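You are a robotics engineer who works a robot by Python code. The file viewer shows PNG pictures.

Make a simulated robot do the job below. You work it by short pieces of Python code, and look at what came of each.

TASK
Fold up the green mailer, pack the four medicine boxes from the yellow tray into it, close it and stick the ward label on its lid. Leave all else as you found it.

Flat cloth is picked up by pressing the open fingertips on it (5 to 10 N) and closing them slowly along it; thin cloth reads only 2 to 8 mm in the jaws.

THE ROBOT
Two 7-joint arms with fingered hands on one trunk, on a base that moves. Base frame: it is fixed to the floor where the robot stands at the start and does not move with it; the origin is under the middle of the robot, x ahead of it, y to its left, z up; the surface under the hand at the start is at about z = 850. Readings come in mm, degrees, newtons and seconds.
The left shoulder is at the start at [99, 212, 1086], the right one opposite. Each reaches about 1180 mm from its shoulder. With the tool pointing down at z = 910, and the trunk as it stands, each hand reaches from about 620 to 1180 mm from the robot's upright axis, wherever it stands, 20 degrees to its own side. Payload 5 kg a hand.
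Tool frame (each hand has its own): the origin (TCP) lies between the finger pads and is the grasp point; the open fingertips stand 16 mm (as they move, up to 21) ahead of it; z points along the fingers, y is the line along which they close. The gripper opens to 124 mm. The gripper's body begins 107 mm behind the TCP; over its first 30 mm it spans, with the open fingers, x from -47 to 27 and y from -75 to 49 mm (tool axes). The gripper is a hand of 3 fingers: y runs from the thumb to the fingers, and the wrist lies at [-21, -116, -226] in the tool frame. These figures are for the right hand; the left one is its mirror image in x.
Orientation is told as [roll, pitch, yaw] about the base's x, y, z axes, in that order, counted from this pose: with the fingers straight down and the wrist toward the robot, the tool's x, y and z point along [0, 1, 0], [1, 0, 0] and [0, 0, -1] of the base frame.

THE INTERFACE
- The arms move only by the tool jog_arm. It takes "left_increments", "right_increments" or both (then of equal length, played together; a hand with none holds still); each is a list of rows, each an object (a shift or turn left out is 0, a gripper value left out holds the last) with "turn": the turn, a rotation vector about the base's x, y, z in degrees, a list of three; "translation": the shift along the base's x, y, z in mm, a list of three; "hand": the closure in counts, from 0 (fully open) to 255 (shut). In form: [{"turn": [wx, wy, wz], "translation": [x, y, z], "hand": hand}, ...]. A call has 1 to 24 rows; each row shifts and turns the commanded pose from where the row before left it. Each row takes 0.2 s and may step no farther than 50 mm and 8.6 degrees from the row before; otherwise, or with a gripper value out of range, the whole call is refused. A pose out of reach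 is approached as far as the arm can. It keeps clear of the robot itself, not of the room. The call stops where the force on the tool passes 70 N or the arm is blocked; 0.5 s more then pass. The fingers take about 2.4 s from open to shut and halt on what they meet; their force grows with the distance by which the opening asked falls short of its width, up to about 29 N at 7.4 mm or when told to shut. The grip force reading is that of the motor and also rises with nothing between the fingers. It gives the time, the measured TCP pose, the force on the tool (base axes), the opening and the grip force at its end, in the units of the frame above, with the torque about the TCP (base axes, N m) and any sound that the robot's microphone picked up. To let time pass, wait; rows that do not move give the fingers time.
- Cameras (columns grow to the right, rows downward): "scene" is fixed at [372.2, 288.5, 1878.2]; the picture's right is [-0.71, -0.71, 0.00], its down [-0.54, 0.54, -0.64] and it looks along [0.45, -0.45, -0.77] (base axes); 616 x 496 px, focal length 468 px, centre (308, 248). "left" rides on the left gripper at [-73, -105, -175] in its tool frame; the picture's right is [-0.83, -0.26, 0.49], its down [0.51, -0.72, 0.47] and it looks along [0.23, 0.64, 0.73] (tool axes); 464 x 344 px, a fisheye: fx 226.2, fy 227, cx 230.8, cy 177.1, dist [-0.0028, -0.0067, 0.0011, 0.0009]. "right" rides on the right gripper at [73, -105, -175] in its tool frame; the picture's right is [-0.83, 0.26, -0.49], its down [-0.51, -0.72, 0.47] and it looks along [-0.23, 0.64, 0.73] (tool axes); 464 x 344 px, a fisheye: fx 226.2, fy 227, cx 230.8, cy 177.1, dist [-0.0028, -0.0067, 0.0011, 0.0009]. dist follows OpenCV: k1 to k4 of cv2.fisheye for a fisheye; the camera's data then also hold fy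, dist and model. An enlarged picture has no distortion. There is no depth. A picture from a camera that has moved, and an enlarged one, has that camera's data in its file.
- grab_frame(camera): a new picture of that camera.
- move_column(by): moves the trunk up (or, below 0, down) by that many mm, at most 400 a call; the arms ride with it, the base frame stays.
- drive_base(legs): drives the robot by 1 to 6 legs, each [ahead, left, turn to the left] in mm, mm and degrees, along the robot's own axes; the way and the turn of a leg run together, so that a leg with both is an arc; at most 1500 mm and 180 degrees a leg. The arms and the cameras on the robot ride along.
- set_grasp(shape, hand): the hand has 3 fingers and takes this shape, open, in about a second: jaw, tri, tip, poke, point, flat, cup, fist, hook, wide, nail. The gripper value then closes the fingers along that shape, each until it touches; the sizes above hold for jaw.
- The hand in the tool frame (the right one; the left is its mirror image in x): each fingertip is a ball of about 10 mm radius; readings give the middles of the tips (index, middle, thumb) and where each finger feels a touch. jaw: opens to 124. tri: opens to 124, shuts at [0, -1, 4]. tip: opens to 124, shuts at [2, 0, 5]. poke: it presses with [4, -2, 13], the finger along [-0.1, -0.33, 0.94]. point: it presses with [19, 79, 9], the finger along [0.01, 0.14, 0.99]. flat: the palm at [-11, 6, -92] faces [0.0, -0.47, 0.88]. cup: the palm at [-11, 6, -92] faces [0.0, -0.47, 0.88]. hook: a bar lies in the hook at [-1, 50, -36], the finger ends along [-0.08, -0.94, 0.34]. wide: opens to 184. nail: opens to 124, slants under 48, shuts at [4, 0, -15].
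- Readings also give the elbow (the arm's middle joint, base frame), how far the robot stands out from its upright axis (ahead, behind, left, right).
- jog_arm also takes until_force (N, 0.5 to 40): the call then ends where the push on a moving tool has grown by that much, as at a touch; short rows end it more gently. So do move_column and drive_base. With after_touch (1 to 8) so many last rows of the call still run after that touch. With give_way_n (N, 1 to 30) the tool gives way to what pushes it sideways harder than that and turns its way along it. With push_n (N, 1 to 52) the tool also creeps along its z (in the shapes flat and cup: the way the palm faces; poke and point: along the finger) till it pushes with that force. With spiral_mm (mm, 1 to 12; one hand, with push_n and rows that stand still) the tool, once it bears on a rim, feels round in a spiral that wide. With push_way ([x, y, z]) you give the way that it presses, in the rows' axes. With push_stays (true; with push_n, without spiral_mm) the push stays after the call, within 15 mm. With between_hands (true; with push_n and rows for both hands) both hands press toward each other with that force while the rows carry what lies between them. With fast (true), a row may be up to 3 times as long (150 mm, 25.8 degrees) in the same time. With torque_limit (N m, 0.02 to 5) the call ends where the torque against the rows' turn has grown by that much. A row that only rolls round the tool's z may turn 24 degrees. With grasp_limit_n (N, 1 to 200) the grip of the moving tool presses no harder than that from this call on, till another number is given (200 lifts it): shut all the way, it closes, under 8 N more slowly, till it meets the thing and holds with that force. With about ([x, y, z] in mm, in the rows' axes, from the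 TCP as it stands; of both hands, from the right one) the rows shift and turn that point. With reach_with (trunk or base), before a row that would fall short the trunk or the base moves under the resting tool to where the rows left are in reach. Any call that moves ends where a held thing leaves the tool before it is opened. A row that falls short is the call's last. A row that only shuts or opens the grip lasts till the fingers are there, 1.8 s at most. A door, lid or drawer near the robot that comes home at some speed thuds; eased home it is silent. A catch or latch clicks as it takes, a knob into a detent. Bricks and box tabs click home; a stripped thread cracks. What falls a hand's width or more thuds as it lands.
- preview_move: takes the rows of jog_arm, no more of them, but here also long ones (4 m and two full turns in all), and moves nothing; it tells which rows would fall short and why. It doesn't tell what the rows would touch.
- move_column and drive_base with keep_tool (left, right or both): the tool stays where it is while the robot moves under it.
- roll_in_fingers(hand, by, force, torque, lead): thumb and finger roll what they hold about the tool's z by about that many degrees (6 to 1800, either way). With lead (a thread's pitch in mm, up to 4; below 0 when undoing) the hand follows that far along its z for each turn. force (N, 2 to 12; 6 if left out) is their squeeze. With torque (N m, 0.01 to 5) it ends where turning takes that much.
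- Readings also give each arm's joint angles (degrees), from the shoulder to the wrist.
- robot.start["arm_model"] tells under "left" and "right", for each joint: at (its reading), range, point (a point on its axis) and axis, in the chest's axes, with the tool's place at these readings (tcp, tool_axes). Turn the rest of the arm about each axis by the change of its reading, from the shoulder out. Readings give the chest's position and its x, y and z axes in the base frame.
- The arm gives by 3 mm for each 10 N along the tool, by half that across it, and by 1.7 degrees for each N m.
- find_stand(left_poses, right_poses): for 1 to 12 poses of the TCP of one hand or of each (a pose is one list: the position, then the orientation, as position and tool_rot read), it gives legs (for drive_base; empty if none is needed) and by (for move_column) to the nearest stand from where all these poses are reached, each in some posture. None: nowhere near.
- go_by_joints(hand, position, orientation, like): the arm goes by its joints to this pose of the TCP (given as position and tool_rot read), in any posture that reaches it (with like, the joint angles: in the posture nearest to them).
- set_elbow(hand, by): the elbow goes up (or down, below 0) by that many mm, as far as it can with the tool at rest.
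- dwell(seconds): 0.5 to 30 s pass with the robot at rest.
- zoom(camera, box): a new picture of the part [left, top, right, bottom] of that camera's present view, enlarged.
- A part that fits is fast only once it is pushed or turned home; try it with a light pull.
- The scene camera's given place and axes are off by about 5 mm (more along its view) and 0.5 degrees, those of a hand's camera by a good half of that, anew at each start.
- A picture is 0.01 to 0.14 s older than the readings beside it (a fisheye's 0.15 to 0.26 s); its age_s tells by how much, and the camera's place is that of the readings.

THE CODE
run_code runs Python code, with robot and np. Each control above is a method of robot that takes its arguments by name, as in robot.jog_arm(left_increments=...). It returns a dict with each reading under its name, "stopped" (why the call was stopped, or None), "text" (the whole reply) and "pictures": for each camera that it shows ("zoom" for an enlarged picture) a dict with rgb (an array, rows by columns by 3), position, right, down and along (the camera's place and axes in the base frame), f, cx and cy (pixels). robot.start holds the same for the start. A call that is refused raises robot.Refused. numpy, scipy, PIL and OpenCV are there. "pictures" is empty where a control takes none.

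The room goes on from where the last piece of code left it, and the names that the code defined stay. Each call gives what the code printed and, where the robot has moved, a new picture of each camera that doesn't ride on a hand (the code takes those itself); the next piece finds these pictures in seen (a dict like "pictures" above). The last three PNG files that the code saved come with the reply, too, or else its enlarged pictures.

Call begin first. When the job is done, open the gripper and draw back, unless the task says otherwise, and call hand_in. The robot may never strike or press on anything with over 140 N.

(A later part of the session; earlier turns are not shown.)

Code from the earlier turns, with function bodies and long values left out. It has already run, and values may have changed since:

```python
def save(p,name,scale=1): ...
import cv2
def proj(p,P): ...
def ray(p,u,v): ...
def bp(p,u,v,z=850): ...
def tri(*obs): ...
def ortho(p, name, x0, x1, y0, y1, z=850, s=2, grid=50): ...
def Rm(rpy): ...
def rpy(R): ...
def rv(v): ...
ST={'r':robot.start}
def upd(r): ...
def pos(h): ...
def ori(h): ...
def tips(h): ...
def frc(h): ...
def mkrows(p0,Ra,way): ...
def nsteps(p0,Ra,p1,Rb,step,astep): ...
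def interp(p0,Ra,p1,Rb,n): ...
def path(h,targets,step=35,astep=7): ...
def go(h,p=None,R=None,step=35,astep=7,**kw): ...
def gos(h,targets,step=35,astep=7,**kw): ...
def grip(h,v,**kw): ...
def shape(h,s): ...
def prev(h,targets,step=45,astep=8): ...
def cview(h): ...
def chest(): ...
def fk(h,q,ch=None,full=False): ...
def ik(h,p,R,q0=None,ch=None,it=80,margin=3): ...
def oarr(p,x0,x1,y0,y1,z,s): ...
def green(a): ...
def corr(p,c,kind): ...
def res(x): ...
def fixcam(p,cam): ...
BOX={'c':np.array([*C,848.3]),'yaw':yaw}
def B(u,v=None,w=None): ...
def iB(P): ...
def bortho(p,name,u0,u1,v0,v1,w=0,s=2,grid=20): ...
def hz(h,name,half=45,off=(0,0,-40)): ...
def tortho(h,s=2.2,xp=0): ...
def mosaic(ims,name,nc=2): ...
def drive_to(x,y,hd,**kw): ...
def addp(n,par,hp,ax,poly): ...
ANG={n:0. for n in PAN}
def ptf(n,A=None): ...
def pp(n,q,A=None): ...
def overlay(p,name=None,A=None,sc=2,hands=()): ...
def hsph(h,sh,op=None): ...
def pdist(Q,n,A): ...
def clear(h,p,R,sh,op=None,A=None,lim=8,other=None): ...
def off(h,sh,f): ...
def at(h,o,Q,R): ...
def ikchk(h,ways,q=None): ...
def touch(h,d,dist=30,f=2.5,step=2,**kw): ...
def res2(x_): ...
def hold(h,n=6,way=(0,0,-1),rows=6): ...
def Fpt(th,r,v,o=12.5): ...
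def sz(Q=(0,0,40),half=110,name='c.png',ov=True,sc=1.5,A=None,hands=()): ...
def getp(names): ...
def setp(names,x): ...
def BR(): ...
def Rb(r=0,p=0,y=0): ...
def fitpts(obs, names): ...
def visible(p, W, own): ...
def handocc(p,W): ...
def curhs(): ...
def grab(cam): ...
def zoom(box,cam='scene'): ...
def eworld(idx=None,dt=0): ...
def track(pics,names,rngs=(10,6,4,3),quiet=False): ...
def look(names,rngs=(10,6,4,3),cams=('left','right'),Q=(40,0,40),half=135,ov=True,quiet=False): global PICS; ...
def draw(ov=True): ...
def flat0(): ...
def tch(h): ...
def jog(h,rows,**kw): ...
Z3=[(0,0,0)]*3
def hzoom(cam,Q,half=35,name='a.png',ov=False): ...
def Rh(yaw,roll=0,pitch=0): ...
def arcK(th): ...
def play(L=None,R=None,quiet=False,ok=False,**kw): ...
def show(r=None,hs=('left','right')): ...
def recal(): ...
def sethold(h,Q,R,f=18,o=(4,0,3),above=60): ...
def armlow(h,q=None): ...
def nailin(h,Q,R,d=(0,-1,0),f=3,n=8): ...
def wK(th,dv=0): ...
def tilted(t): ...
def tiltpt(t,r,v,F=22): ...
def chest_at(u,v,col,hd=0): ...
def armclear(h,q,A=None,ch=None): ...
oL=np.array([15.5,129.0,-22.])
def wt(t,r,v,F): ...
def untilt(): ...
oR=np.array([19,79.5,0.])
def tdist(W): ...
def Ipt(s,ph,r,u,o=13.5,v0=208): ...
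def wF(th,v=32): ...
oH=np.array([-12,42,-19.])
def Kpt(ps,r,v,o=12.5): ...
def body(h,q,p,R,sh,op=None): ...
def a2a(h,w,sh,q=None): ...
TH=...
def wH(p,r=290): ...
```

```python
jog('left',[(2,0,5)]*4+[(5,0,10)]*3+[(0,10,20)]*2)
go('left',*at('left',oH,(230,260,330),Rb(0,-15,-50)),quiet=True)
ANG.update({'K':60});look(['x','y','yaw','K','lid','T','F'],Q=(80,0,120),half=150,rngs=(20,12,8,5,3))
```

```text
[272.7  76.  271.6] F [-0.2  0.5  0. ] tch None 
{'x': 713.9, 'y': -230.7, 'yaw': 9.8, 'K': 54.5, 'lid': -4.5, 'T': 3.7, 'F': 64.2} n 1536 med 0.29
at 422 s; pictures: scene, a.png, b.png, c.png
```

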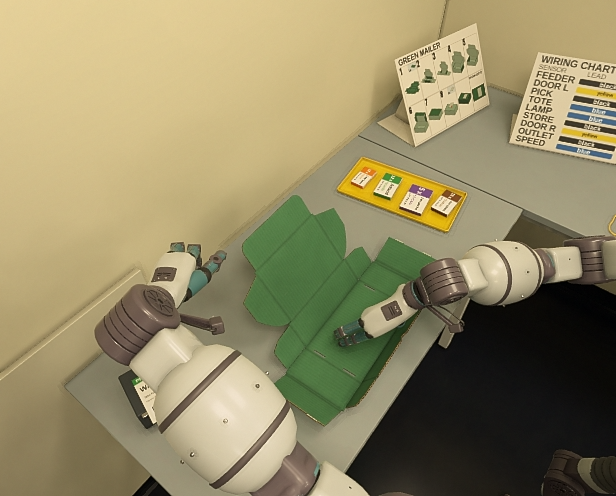

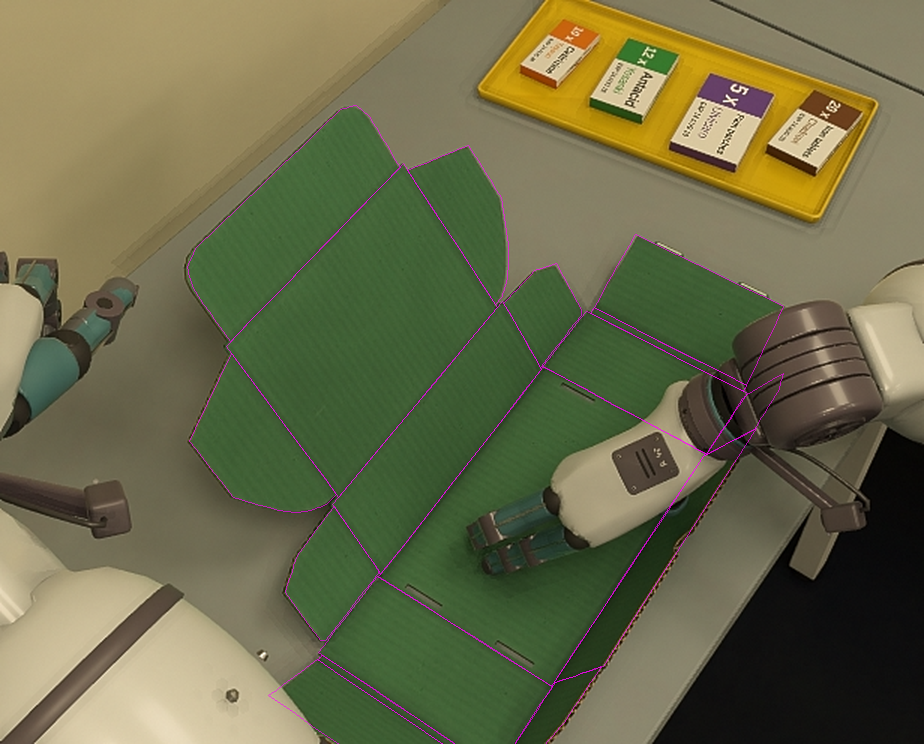

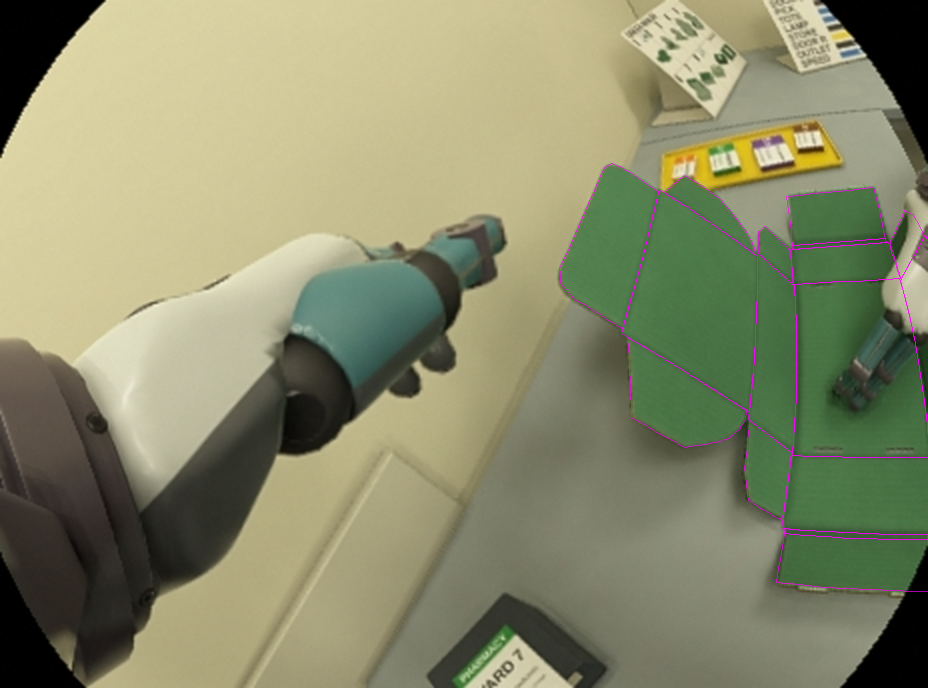

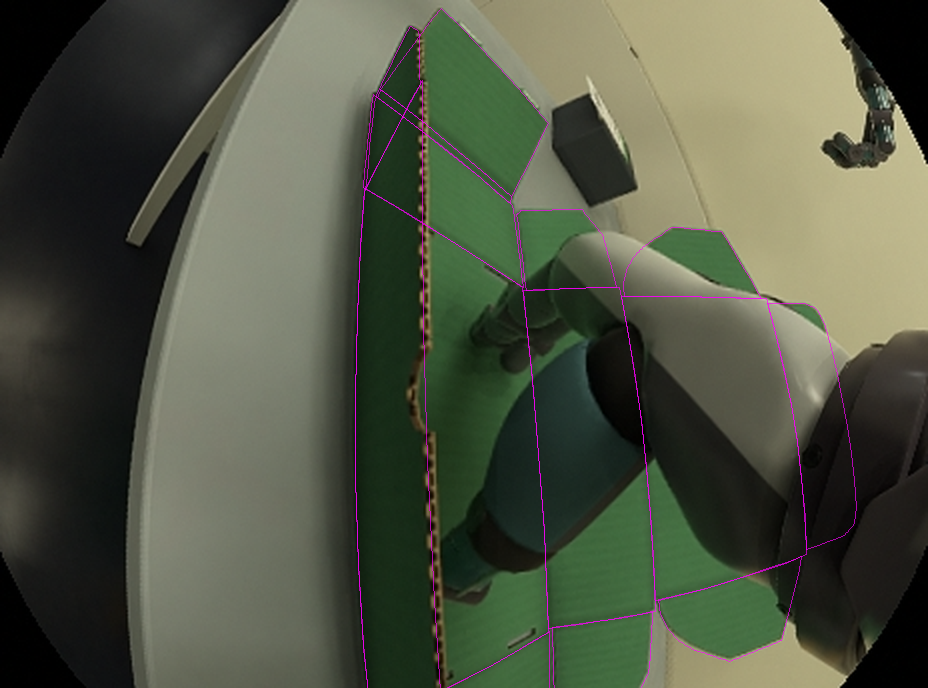

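```python
def Rflat(f,n):
    # finger direction f, palm normal n (box frame) for shape flat
    f=np.array(f,float);f/=np.linalg.norm(f);n=np.array(n,float);n-=f*(n@f);n/=np.linalg.norm(n)
    ft=np.array([0,0.74,0.673]);nt=np.array([0,-0.673,0.74])
    return rv([0,0,BOX['yaw']])@np.array([f,n,np.cross(f,n)]).T@np.array([ft,nt,np.cross(ft,nt)])
DISP=np.array([[967.8,153],[820,180],[845,290],[990,265]])
def dispclear(S):
    d=np.array([max(0,-cv2.pointPolygonTest(DISP.astype(np.float32),(float(a[0]),float(a[1])),True)) for a in S]);return round(float((np.hypot(d,np.maximum(0,S[:,2]-925))-S[:,3]).min()))
oLi=np.array([-15,115.5,-26.])
def wK3(k,r=None,v=92,o=11.5,tw=14,sl=20):
    r=np.interp(k,[55,80],[80,62]) if r is None else r
    t=np.radians(k);d=np.array([np.cos(t),0,np.sin(t)]);n=np.array([-np.sin(t),0,np.cos(t)])
    s=np.radians(np.interp(k,[55,90,117],[sl+8,sl-5,sl-12]));a=np.radians(np.interp(k,[55,100,117],[tw,tw,tw+4]))
    f=np.cos(a)*(np.cos(s)*np.array([0,-1,0])-np.sin(s)*d)+np.sin(a)*n
    R=Rflat(f,n+d*-0.0);return at('left',oL,Kpt(k,r,v,o),R)
q=None
for k in(55,70,85,100,117):
    w=wK3(k);q,e,e2=ik('left',*w,q);print(k,q.round(),round(e),round(e2),clear('left',*w,'flat',A={'K':k,'lid':0,'T':0},lim=9),dispclear(body('left',q,*w,'flat')),armclear('left',q,{'K':k}),iB(w[0]+w[1]@[21,-116,-226]).round())
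```

```text
55 [  85.   14.  -83.    7.  151. -112.   12.] 52 18 {'K:md2': 4.5, 'K:md3': -0.1, 'K:mdT': -4.7, 'lid:thT': 3.4, 'lid:ix2': -2.8, 'lid:ix3': -4.1, 'lid:ixT': -5.3, 'lid:md2': -1.0, 'lid:md3': -3.9, 'lid:mdT': -6.8, 'DL:th1': -2.6, 'DL:th2': 0.3, 'DL:th3': 1.8, 'DL:thT': 1.8, 'DL:ix2': 1.1, 'DL:ix3': 1.1, 'DL:md2': 1.6, 'DL:md3': 1.6} -6 ('IL', 141, 'tab', 177) [268. 371. 139.]
70 [  83.   15.  -84.    7.  149. -112.   -6.] 23 11 {'K:md2': -1.0, 'K:md3': -3.9, 'K:mdT': -6.8, 'lid:ix2': -2.8, 'lid:ix3': -4.1, 'lid:ixT': -5.3, 'lid:md2': -1.0, 'lid:md3': -2.6, 'lid:mdT': -1.9, 'KeL:md2': 4.6, 'KeL:md3': 7.2, 'DL:th1': 3.2, 'DL:th2': 0.7, 'DL:th3': 1.8, 'DL:thT': 1.8, 'DL:ix2': -1.5, 'DL:ix3': -1.5, 'DL:md2': 1.9, 'DL:md3': 1.9} 2 ('IL', 122, 'tab', 149) [213. 383. 147.]
85 [  80.   15.  -83.    6.  147. -112.  -23.] 20 6 {'K:ixT': 7.9, 'K:md2': -1.0, 'K:md3': -3.9, 'K:mdT': -6.8, 'lid:ix2': -2.8, 'lid:ix3': -4.1, 'lid:ixT': -5.3, 'lid:md2': 3.3, 'lid:md3': 3.3, 'lid:mdT': 5.2, 'KeL:md2': 3.4, 'KeL:md3': 6.6, 'DL:th2': 0.9, 'DL:th3': 1.8, 'DL:thT': 1.7, 'DL:ix2': -2.7, 'DL:ix3': -2.7, 'DL:ixT': 9.0, 'DL:md2': 6.3, 'DL:md3': 6.8} -3 ('IL', 99, 'tab', 114) [167. 393. 140.]
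100 [  76.  -20.  -93.    5.  149. -112.  -94.] 470 72 {'K:ix3': 8.9, 'K:ixT': 7.4, 'K:md2': -1.0, 'K:md3': -3.9, 'K:mdT': -6.8, 'lid:ix2': -2.6, 'lid:ix3': -4.1, 'lid:ixT': -5.3, 'lid:md2': 4.3, 'lid:md3': 4.3, 'lid:mdT': 5.3, 'KeL:md2': 3.2, 'KeL:md3': 6.3, 'DL:th2': 1.3, 'DL:th3': 1.7, 'DL:thT': 1.7, 'DL:ix2': -2.8, 'DL:ix3': -2.8, 'DL:ixT': 6.6, 'DL:md2': 7.7, 'DL:md3': 7.7} 5 ('DR', -46, 'tab', 66) [132. 398. 135.]
117 [  68.  -20.  -95.    5.  150. -112. -126.] 517 82 {'K:ix3': 8.2, 'K:ixT': 7.1, 'K:md2': 0.2, 'K:md3': -3.2, 'K:mdT': -6.6, 'lid:ix2': 0.4, 'lid:ix3': -2.5, 'lid:ixT': -4.3, 'lid:md2': 6.2, 'lid:md3': 5.3, 'lid:mdT': 5.4, 'KeL:md2': 5.3, 'KeL:md3': 6.8, 'DL:th2': 8.3, 'DL:th3': 7.5, 'DL:thT': 6.6, 'DL:ix2': -0.6, 'DL:ix3': -1.4, 'DL:ixT': 4.2} 10 ('F', -51, 'tab', -33) [121. 397. 132.]
at 422 s; pictures: none, as the robot has not moved
```

```python
jog('right',[(0,0,8),(0,0,20),(5,0,30),(5,0,30)])
shape('right','point')
RP=Rb(0,-16,50);w=at('right',oR,(15,20,10),RP);q=ik('right',*w)[0];A={'K':119,'lid':12,'T':4}
print(clear('right',*w,'point',A=A,lim=20),armclear('right',q,A),q)
gos('right',[at('right',oR,(15,20,90),RP),at('right',oR,(15,20,22),RP)],quiet=True)
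touch('right',(0,0,-1),f=3);jog('right',Z3*3,push_n=11,push_way=[0,0,-1])
def wH(p,r=290): return at('left',oH,Kpt(p,r,np.interp(p,[50,100],[30,40])),Rb(0,np.interp(p,[19,50,100,130],[-8,-17,-28,-30]),np.interp(p,[19,50,100],[-8,-17,-35])))
print([(p,a2a('left',wH(p),'hook')) for p in(70,90,100,110,120,127)])
print(clear('left',*wH(50,335),'hook'),clear('left',*wH(50,315),'hook'),clear('left',*wH(51,291),'hook'))
```

```text
[-12.1  -0.8  91.9] F [ 0.1  0.3 -0.1] tch None 
right box [-12.2  -1.   91.6] rot [-24.1  -1.3  60.3] F [ 0.3 -0.6 -0.2] w 0.0 g 0.1 point J [50, 25, -48, 112, 27, -73, -10]
[[17.8, 77.2, 1.0], [-14.1, -9.0, -67.0], [31.3, 44.7, -25.6]]
{'base:th2': 19.6, 'base:th3': 19.5, 'base:thT': 19.4, 'base:ix2': 17.9, 'base:ix3': 9.7, 'base:ixT': 1.6, 'base:md2': 17.6, 'base:md3': 17.6, 'lid:ix1': 19.4, 'lid:md1': 1.4, 'lid:palm': 0.0, 'DR:palm': 17.7, 'DR:collar': 12.6, 'DR:wrist': 8.3, 'table:ix2': 19.9, 'table:ix3': 11.7, 'table:ixT': 3.6, 'table:md2': 19.6, 'table:md3': 19.6} ('DR', 67, 'tab', 80) [ 37.9  32.7 -40.5 103.   48.6 -46.8 -10.2]
[-19.6 -51.  -16.4] F [-0.7 -1.3  7.6] tch [array([14.9, 18.7,  1.4]), None, None] 
[(70, 247), (90, 217), (100, 201), (110, 181), (120, 163), (127, 151)]
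{} {} {'T:thT': 5.6, 'T:ixT': 5.8}
at 433 s; pictures: scene
```

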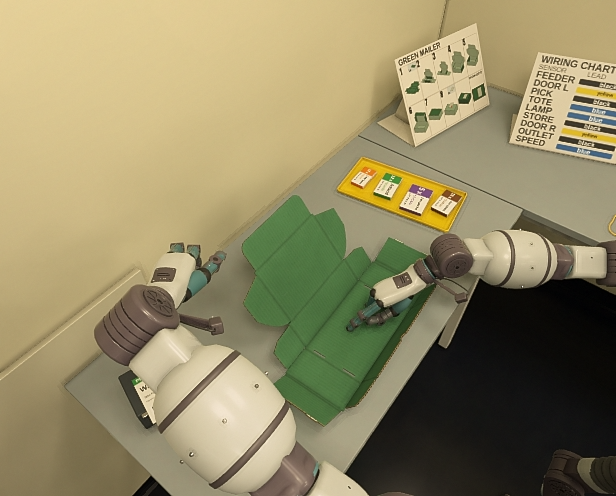

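```python
jog('right',[(0,0,6),(0,0,6)])
go('right',*at('right',oR,(2,25,18),RP),quiet=True);touch('right',(0,0,-1),f=3);jog('right',Z3*4,push_n=11,push_way=[0,0,-1])
gos('left',[wH(54,400),wH(49,340),wH(49,320)],quiet=True);go('left',*wH(50,290),step=6)
play(L=[wH(p) for p in np.arange(52,121,2)])
ANG.update({'K':112,'lid':10,'T':3});look(['x','y','yaw','K','lid','T'],Q=(20,0,120),half=140);print(tch('left'),tch('right'))
```

```text
[-18.3 -51.2 -10.2] F [0.1 0.6 1.9] tch [array([12.3, 14.8,  2.2]), None, None] 
[-32.6 -44.3 -13.9] F [-0.7 -1.3  8.7] tch [array([ 0.9, 26. ,  3.5]), None, None] 
left box [247.1  49.7 185.1] rot [  0.  -17.  -16.9] F [1.  1.  0.2] w 40.0 g 0.0 hook J [66, 20, -40, 79, 30, -58, 18]
left box [-71.6  66.2 218. ] rot [ -0.1 -29.  -34.8] F [0.7 0.4 0.9] w 39.8 g 0.0 hook J [37, 45, -30, 131, 36, -52, 21]
{'x': 711.4, 'y': -232.8, 'yaw': 9.9, 'K': 108.8, 'lid': 16.2, 'T': -6.0} n 1335 med 0.4
[array([-60.2,  42.3, 249.7]), None, None] [array([ 1.6, 26. ,  2.6]), None, None]
at 452 s; pictures: scene, a.png, b.png, c.png
```

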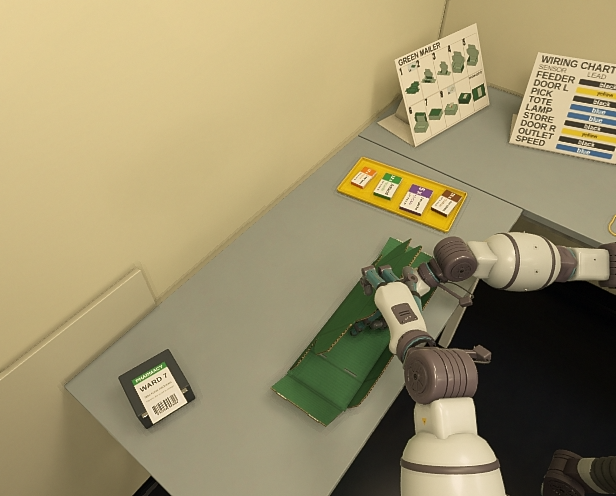

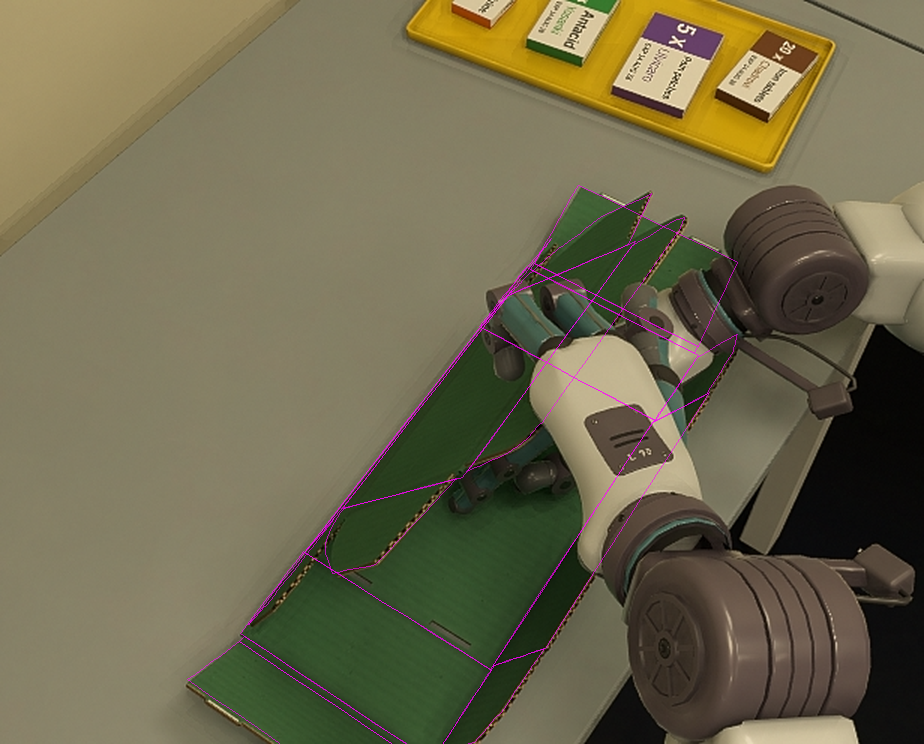

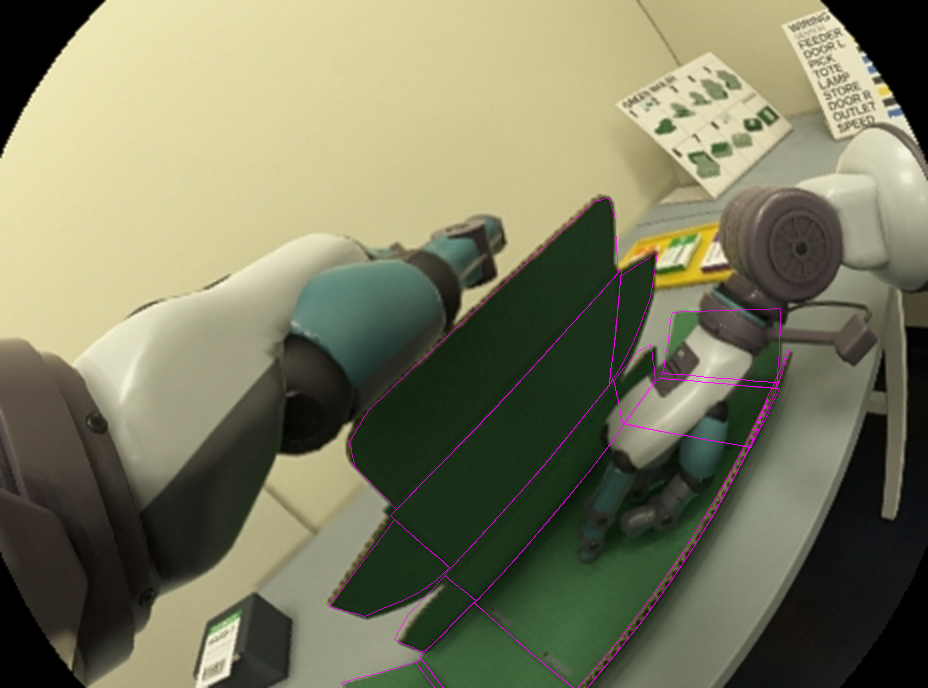

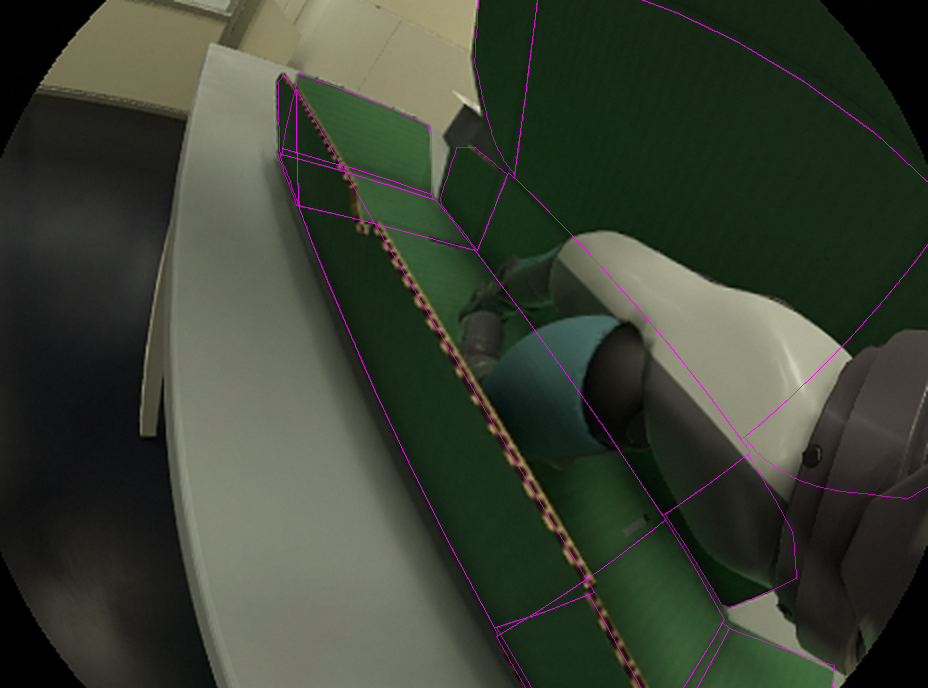

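```python
play(L=[wH(p) for p in np.arange(118,73,-3)],quiet=True);print(tch('left'))
ANG.update({'K':80,'lid':0,'T':0});look(['x','y','yaw','K','lid','T'],Q=(60,0,120),half=140,rngs=(20,12,8,5,3))
```

```text
None
{'x': 711.2, 'y': -232.8, 'yaw': 10.0, 'K': 76.7, 'lid': -1.0, 'T': 2.0} n 1116 med 0.29
at 456 s; pictures: scene, a.png, b.png, c.png
```

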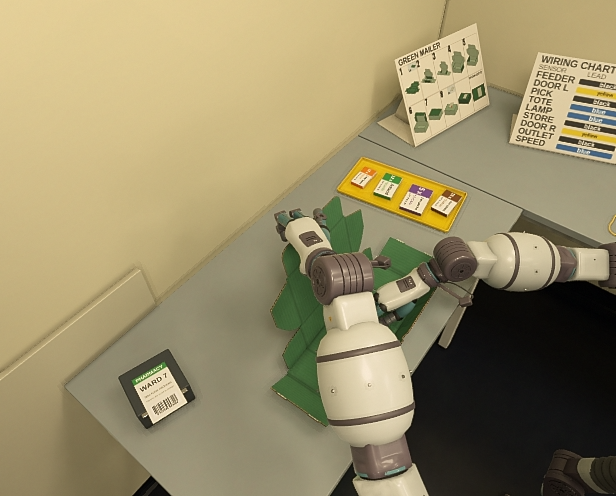

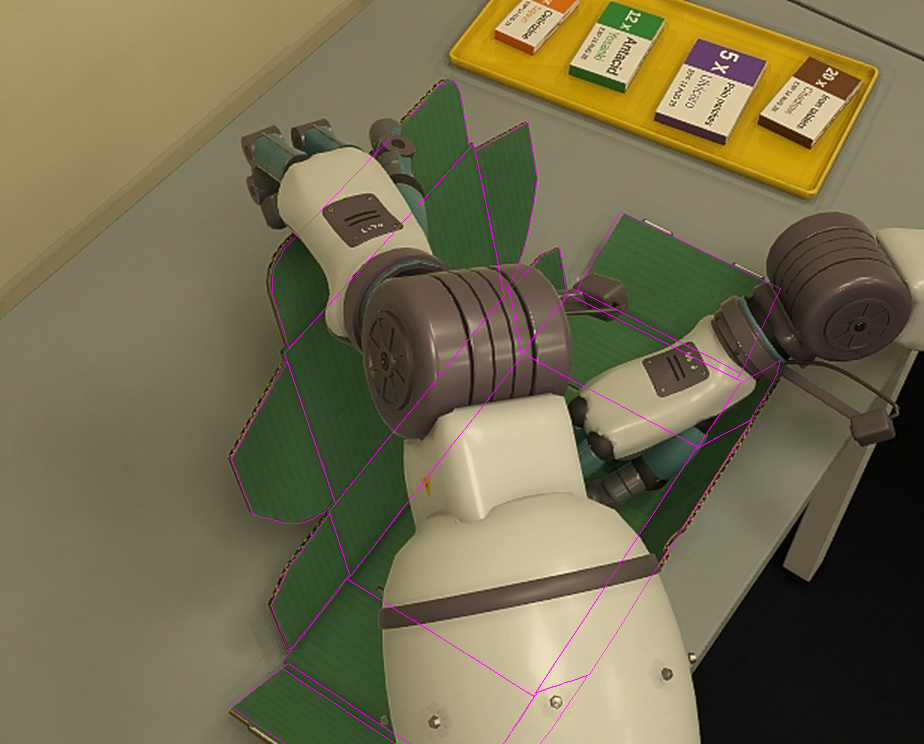

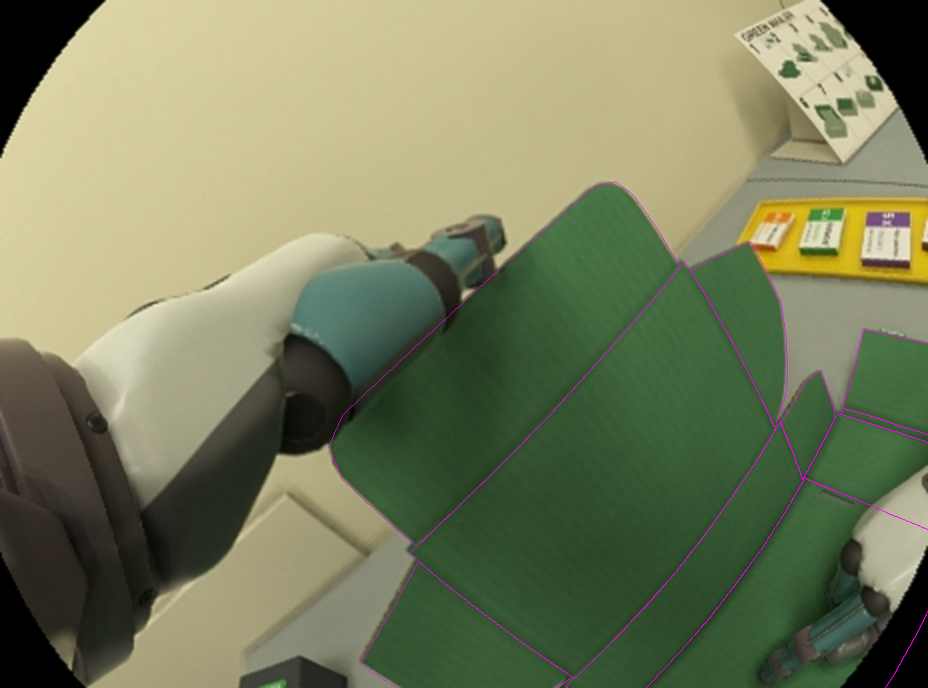

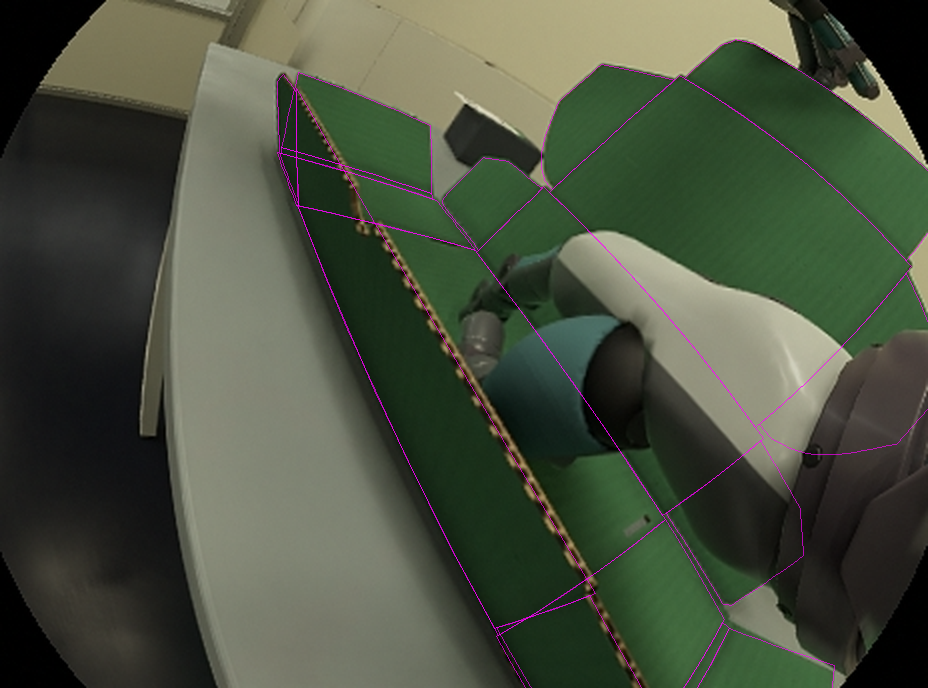

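```python
A={'K':122,'lid':13,'T':3}
print(clear('right',pos('right'),ori('right'),'point',A=A,lim=16),armclear('right',ST['r']['right_joint angles'],A))
for u,p_,y in((-8,-16,50),(-8,-20,55),(0,-22,50),(-15,-20,65)):
    w=at('right',oR,(u,25,10),Rb(0,p_,y));print(u,p_,y,{k:v for k,v in clear('right',*w,'point',A=A,lim=22).items() if not k.startswith('table') and 'base:ix' not in k})
ikchk('left',[wH(p) for p in(120,131)])
```

```text
{'base:ix3': 9.3, 'base:ixT': 1.3, 'base:md2': 14.9, 'base:md3': 14.9, 'F:th1': 12.1, 'F:th2': 15.1, 'F:palm': 15.4, 'lid:md1': 4.5, 'lid:palm': 3.0, 'DR:collar': 13.1, 'DR:wrist': 10.5, 'table:ix3': 11.3, 'table:ixT': 3.3} ('FeR', 66, 'tab', 75)
-8 -16 50 {'base:th2': 19.6, 'base:th3': 19.5, 'base:thT': 19.4, 'base:md1': 21.3, 'base:md2': 17.6, 'base:md3': 17.6, 'F:th1': 3.4, 'F:th2': 6.4, 'F:palm': 15.7, 'lid:md1': 10.6, 'lid:palm': 8.8, 'FeR:palm': 20.6, 'DR:collar': 17.9, 'DR:wrist': 20.7}
-8 -20 55 {'base:th2': 14.8, 'base:th3': 14.8, 'base:thT': 16.1, 'base:md1': 17.4, 'base:md2': 11.3, 'base:md3': 11.3, 'F:th1': 5.5, 'F:th2': 8.5, 'F:palm': 8.0, 'lid:md1': 11.7, 'lid:palm': 9.9, 'FeR:th1': 18.6, 'FeR:palm': 9.5, 'FeR:collar': 16.0, 'DR:collar': 17.9, 'DR:wrist': 11.3}
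0 -22 50 {'base:th1': 20.3, 'base:th2': 12.4, 'base:th3': 12.4, 'base:thT': 14.4, 'base:md1': 15.5, 'base:md2': 8.0, 'base:md3': 8.0, 'F:th1': 3.5, 'F:th2': 6.5, 'F:palm': -0.3, 'F:collar': 12.3, 'lid:md1': 13.6, 'lid:palm': 12.9, 'FeR:th1': 18.6, 'FeR:palm': 2.8, 'FeR:collar': 5.4}
-15 -20 65 {'base:th2': 14.8, 'base:th3': 14.8, 'base:thT': 16.1, 'base:md1': 17.4, 'base:md2': 11.3, 'base:md3': 11.3, 'F:th1': 14.3, 'F:th2': 17.3, 'lid:md1': 7.3, 'lid:palm': 3.7, 'DR:palm': 11.9, 'DR:collar': -3.7, 'DR:wrist': -9.8}
[ 38  46 -32 131  35 -52  23] 0.0 0.0
[ 30  48 -31 136  29 -48  26] 0.0 0.0
at 456 s; pictures: none, as the robot has not moved
```

```python
play(L=[wH(p) for p in list(np.arange(77,121,3))+list(np.arange(121,130.5,1.5))+[130,130]]);print(tch('left'),tch('right'),frc('right'))
play(L=[wH(p) for p in np.arange(128,82,-3)],quiet=True);print(tch('left'))
ANG.update({'K':86,'lid':0,'T':0});look(['x','y','yaw','K','lid','T'],Q=(60,0,120),half=140,rngs=(12,8,5,3))
```

```text
left box [-112.5   66.4  191.8] rot [ -0.1 -29.8 -34.7] F [ 0.8 -0.1  1.2] w 39.8 g 0.0 hook J [29, 47, -29, 135, 30, -50, 23]
[array([-100.9,   37.8,  219. ]), None, None] [array([ 2.1, 25.9,  2.7]), None, None] [ 0.3  0.5 12. ]
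None
{'x': 711.0, 'y': -232.4, 'yaw': 9.9, 'K': 90.5, 'lid': -0.3, 'T': 1.1} n 1087 med 0.32
at 466 s; pictures: scene, a.png, b.png, c.png
```

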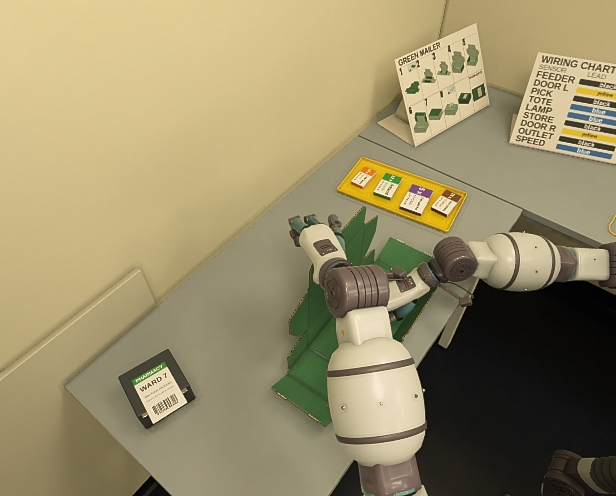

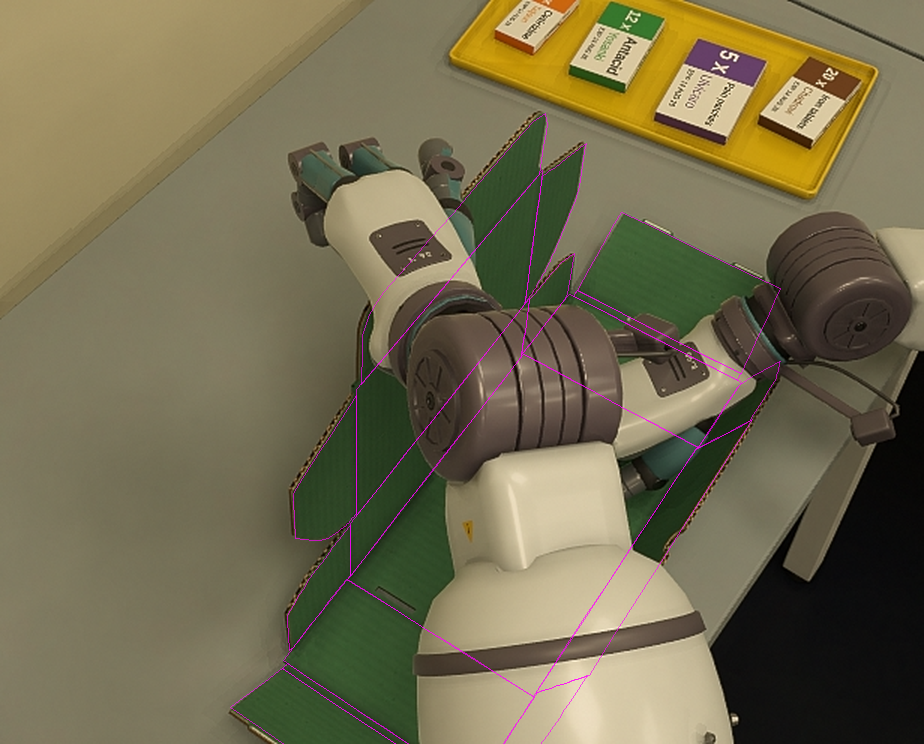

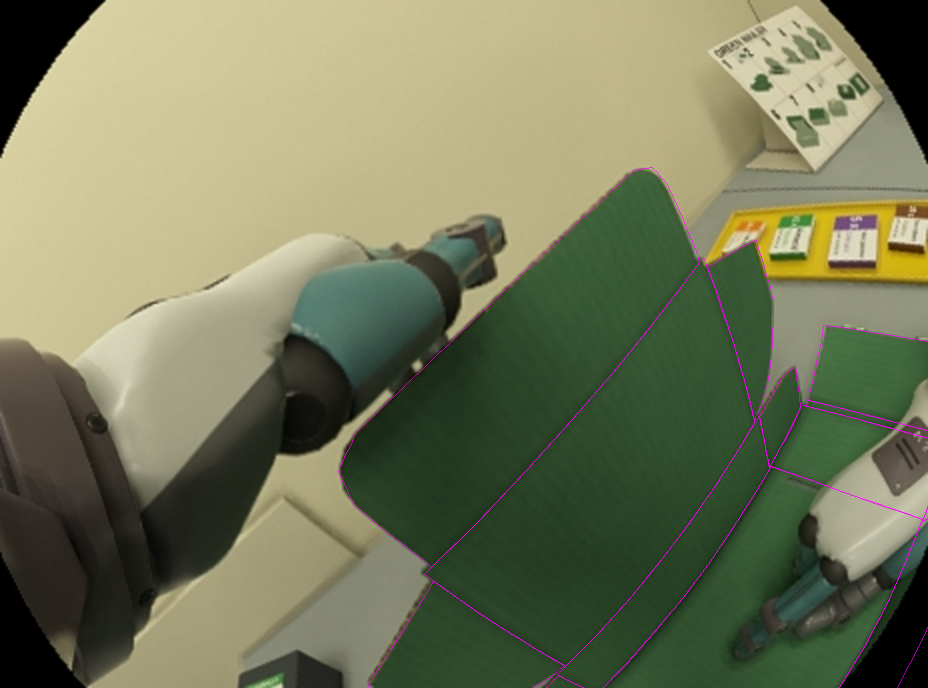

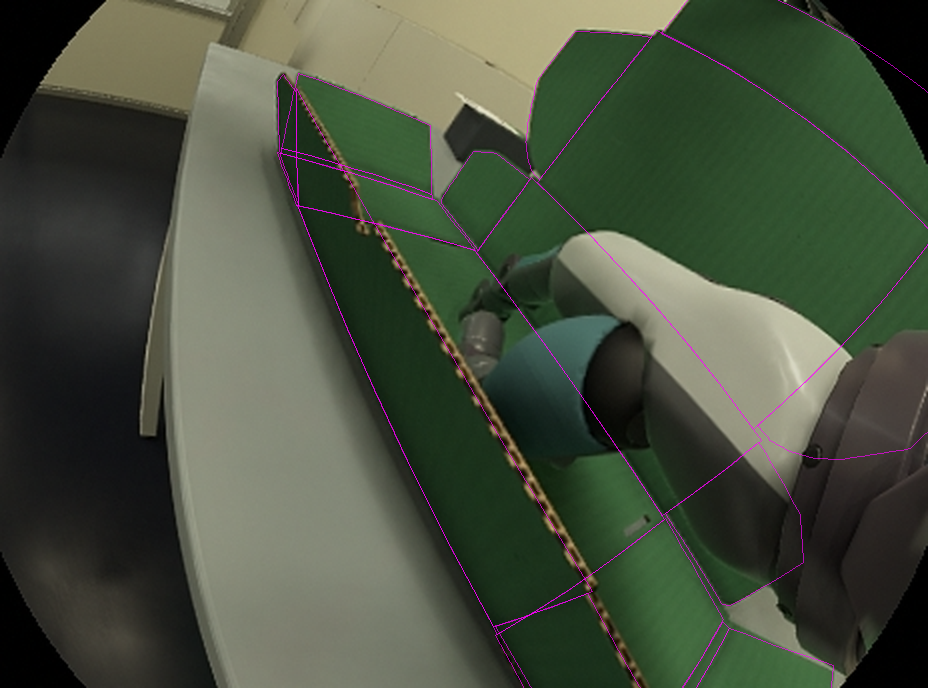

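```python
jog('left',[(0,0,10)]*3+[(0,10,25)]*2)
gos('left',[at('left',oH,(-20,280,370),Rb(0,-15,-35)),at('left',oH,(-100,260,200),Rb(0,-10,-40))],quiet=True)
shape('left','flat')
jog('right',[(0,0,6),(0,0,20),(0,0,30),(0,0,30),(0,0,30)])
RU=Rh(80,-4,-1.8)
go('right',*at('right',(4,0,3),(0,0,130),RU),quiet=True);shape('right','jaw');grip('right',0)
w=at('right',(4,0,3),(4,0,11),RU);A={'F':120};print({k:v for k,v in clear('right',*w,'jaw',A=A,lim=25).items() if not k.startswith(('table','base'))})
sethold('right',(4,0),RU,f=20,above=90)
look(['x','y','yaw','K','lid','T','F'],Q=(20,0,80),half=140,rngs=(8,5,3))
```

```text
[105.7  80.9 330.4] F [-0.2  0.4 -1.5] tch None 
left box [-121.6  294.4  174. ] rot [ -0.  -10.1 -39.7] F [-0.  -0.2  0. ] w 119.0 g 0.0 flat J [23, 72, -16, 124, 76, -48, -5]
[[-16.5, 117.3, -28.9], [15.0, 128.2, -20.9], [-51.7, 70.3, -58.9]]
[-31.8 -44.9  94.3] F [-0.7  0.1 -0.1] tch None 
right box [  4.5  -1.4 134. ] rot [-3.9 -2.1 80. ] F [-0.1 -0.7  0.4] w 113.8 g 0.1 jaw J [61, 26, -45, 97, 68, -76, -31]
[[9.0, 68.9, 4.9], [-15.3, 60.8, 5.2], [2.4, -63.1, 5.5]]
right box [  4.5  -1.4 133.9] rot [-3.9 -2.1 80. ] F [-0.9  0.1 -0.1] w 117.4 g 0.1 jaw J [61, 26, -45, 97, 68, -76, -31]
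{'F:th1': 10.4, 'F:th2': 13.4, 'lid:wrist': 17.1, 'T:wrist': 17.3, 'DR:wrist': 17.8}
[ 8.7 -2.  14.4] F [-1.7 -3.  17.9] tch [None, array([32.6, 71.1,  1.4]), array([ -9.4, -80.1,   1. ])] 
{'x': 710.4, 'y': -235.0, 'yaw': 10.1, 'K': 91.0, 'lid': -1.6, 'T': 1.6, 'F': 64.8} n 1537 med 0.31
at 484 s; pictures: scene, a.png, b.png, c.png
```

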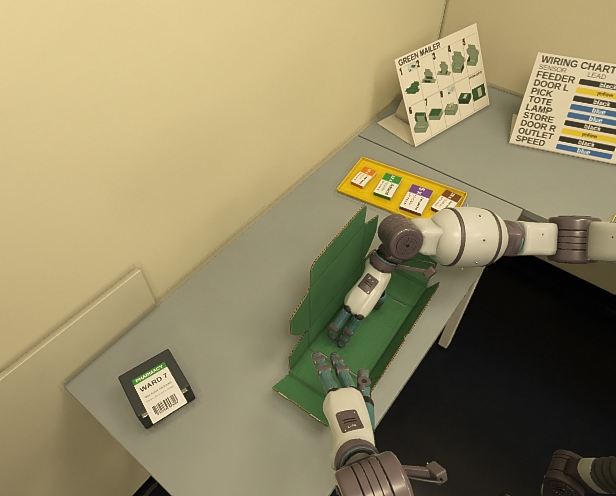

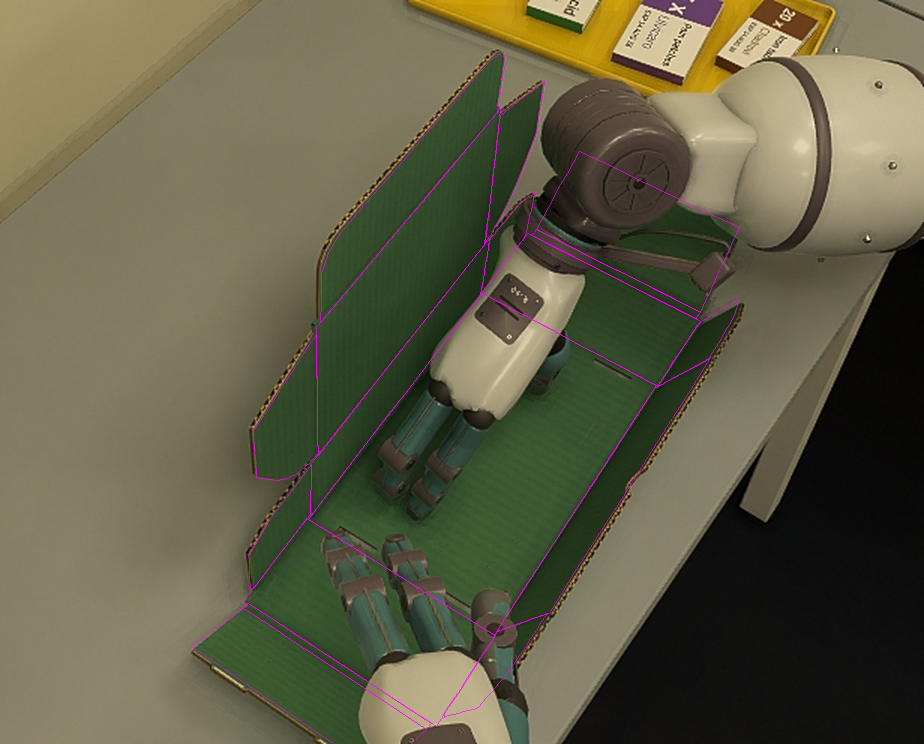

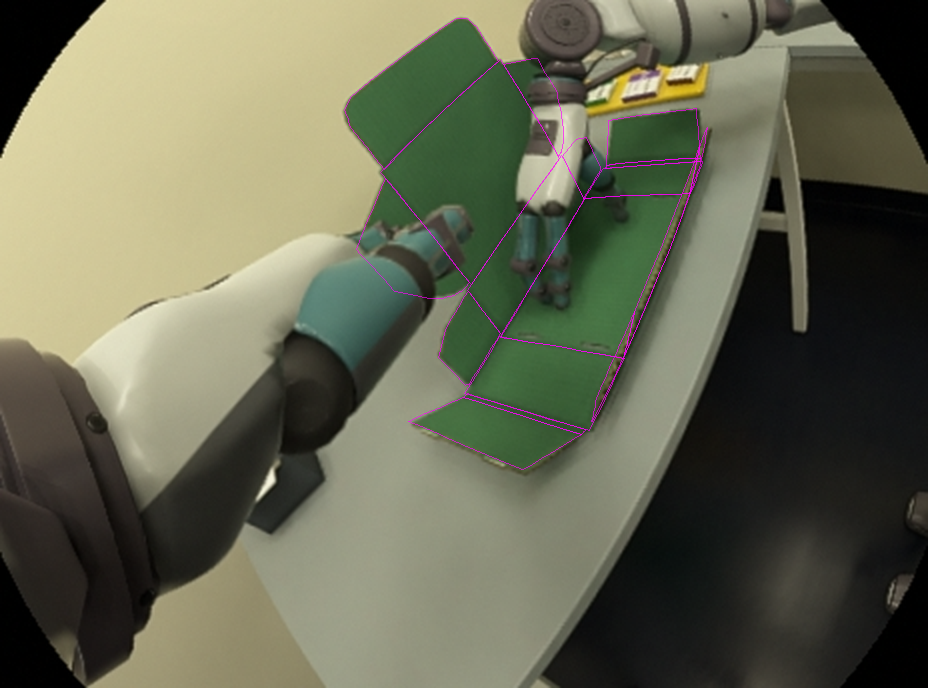

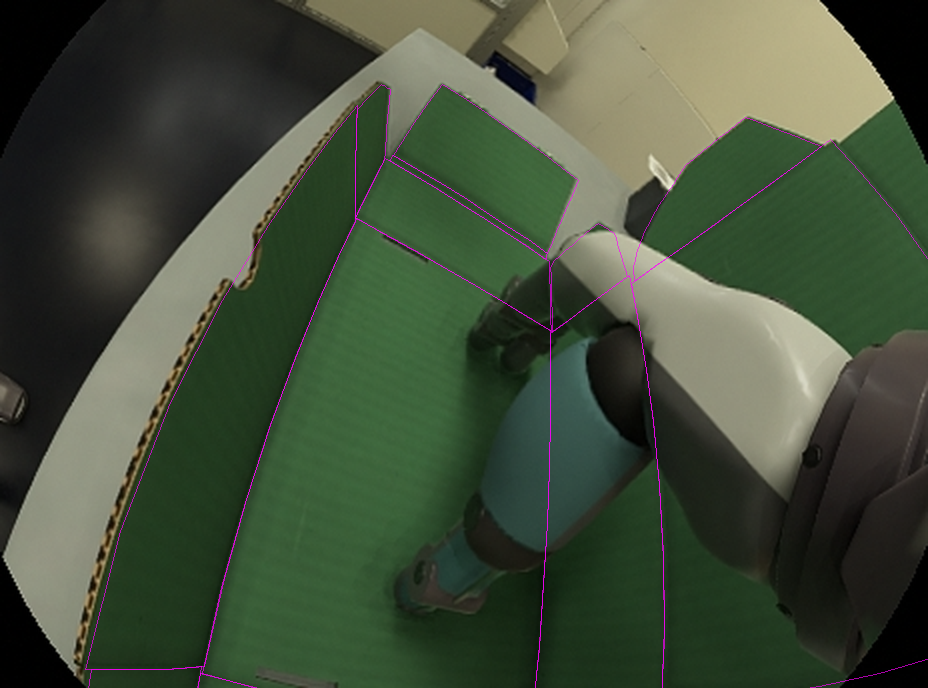

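```python
RL=Rb(0,-18,-40)
def wF(th,v=32): return at('left',oL,Fpt(th,63,v,o=14),Rb(0,np.interp(th,[20,90,130],[-20,-15,0]),-40))
gos('left',[at('left',oL,(-150,110,130),RL),at('left',oL,(-150,40,70),RL),wF(55)],quiet=True)
print(clear('left',*wF(114),'flat',A={'F':116},other=('right',pos('right'),ori('right'),'jaw',None)))
play(L=[wF(t) for t in list(np.arange(60,105,4))+[107,110,112,112]]);print(frc('left')@BR())
play(L=[wF(t) for t in np.arange(108,71,-4)],quiet=True)
ANG['F']=86;look(['x','y','yaw','F','K'],Q=(-20,0,60),half=120,rngs=(12,8,5,3));print(tch('left'))
```

```text
{'F:mdT': 5.6}
left box [-174.3  101.6   26.9] rot [ -0.   -7.  -40.6] F [-2.9 -0.4  0.2] w 0.0 g 0.0 flat J [22, 44, -31, 128, 38, -61, 8]
[-2.9 -0.4  0.2]
{'x': 710.9, 'y': -234.1, 'yaw': 9.8, 'F': 77.0, 'K': 90.7} n 1179 med 0.39
None
at 496 s; pictures: scene, a.png, b.png, c.png
```

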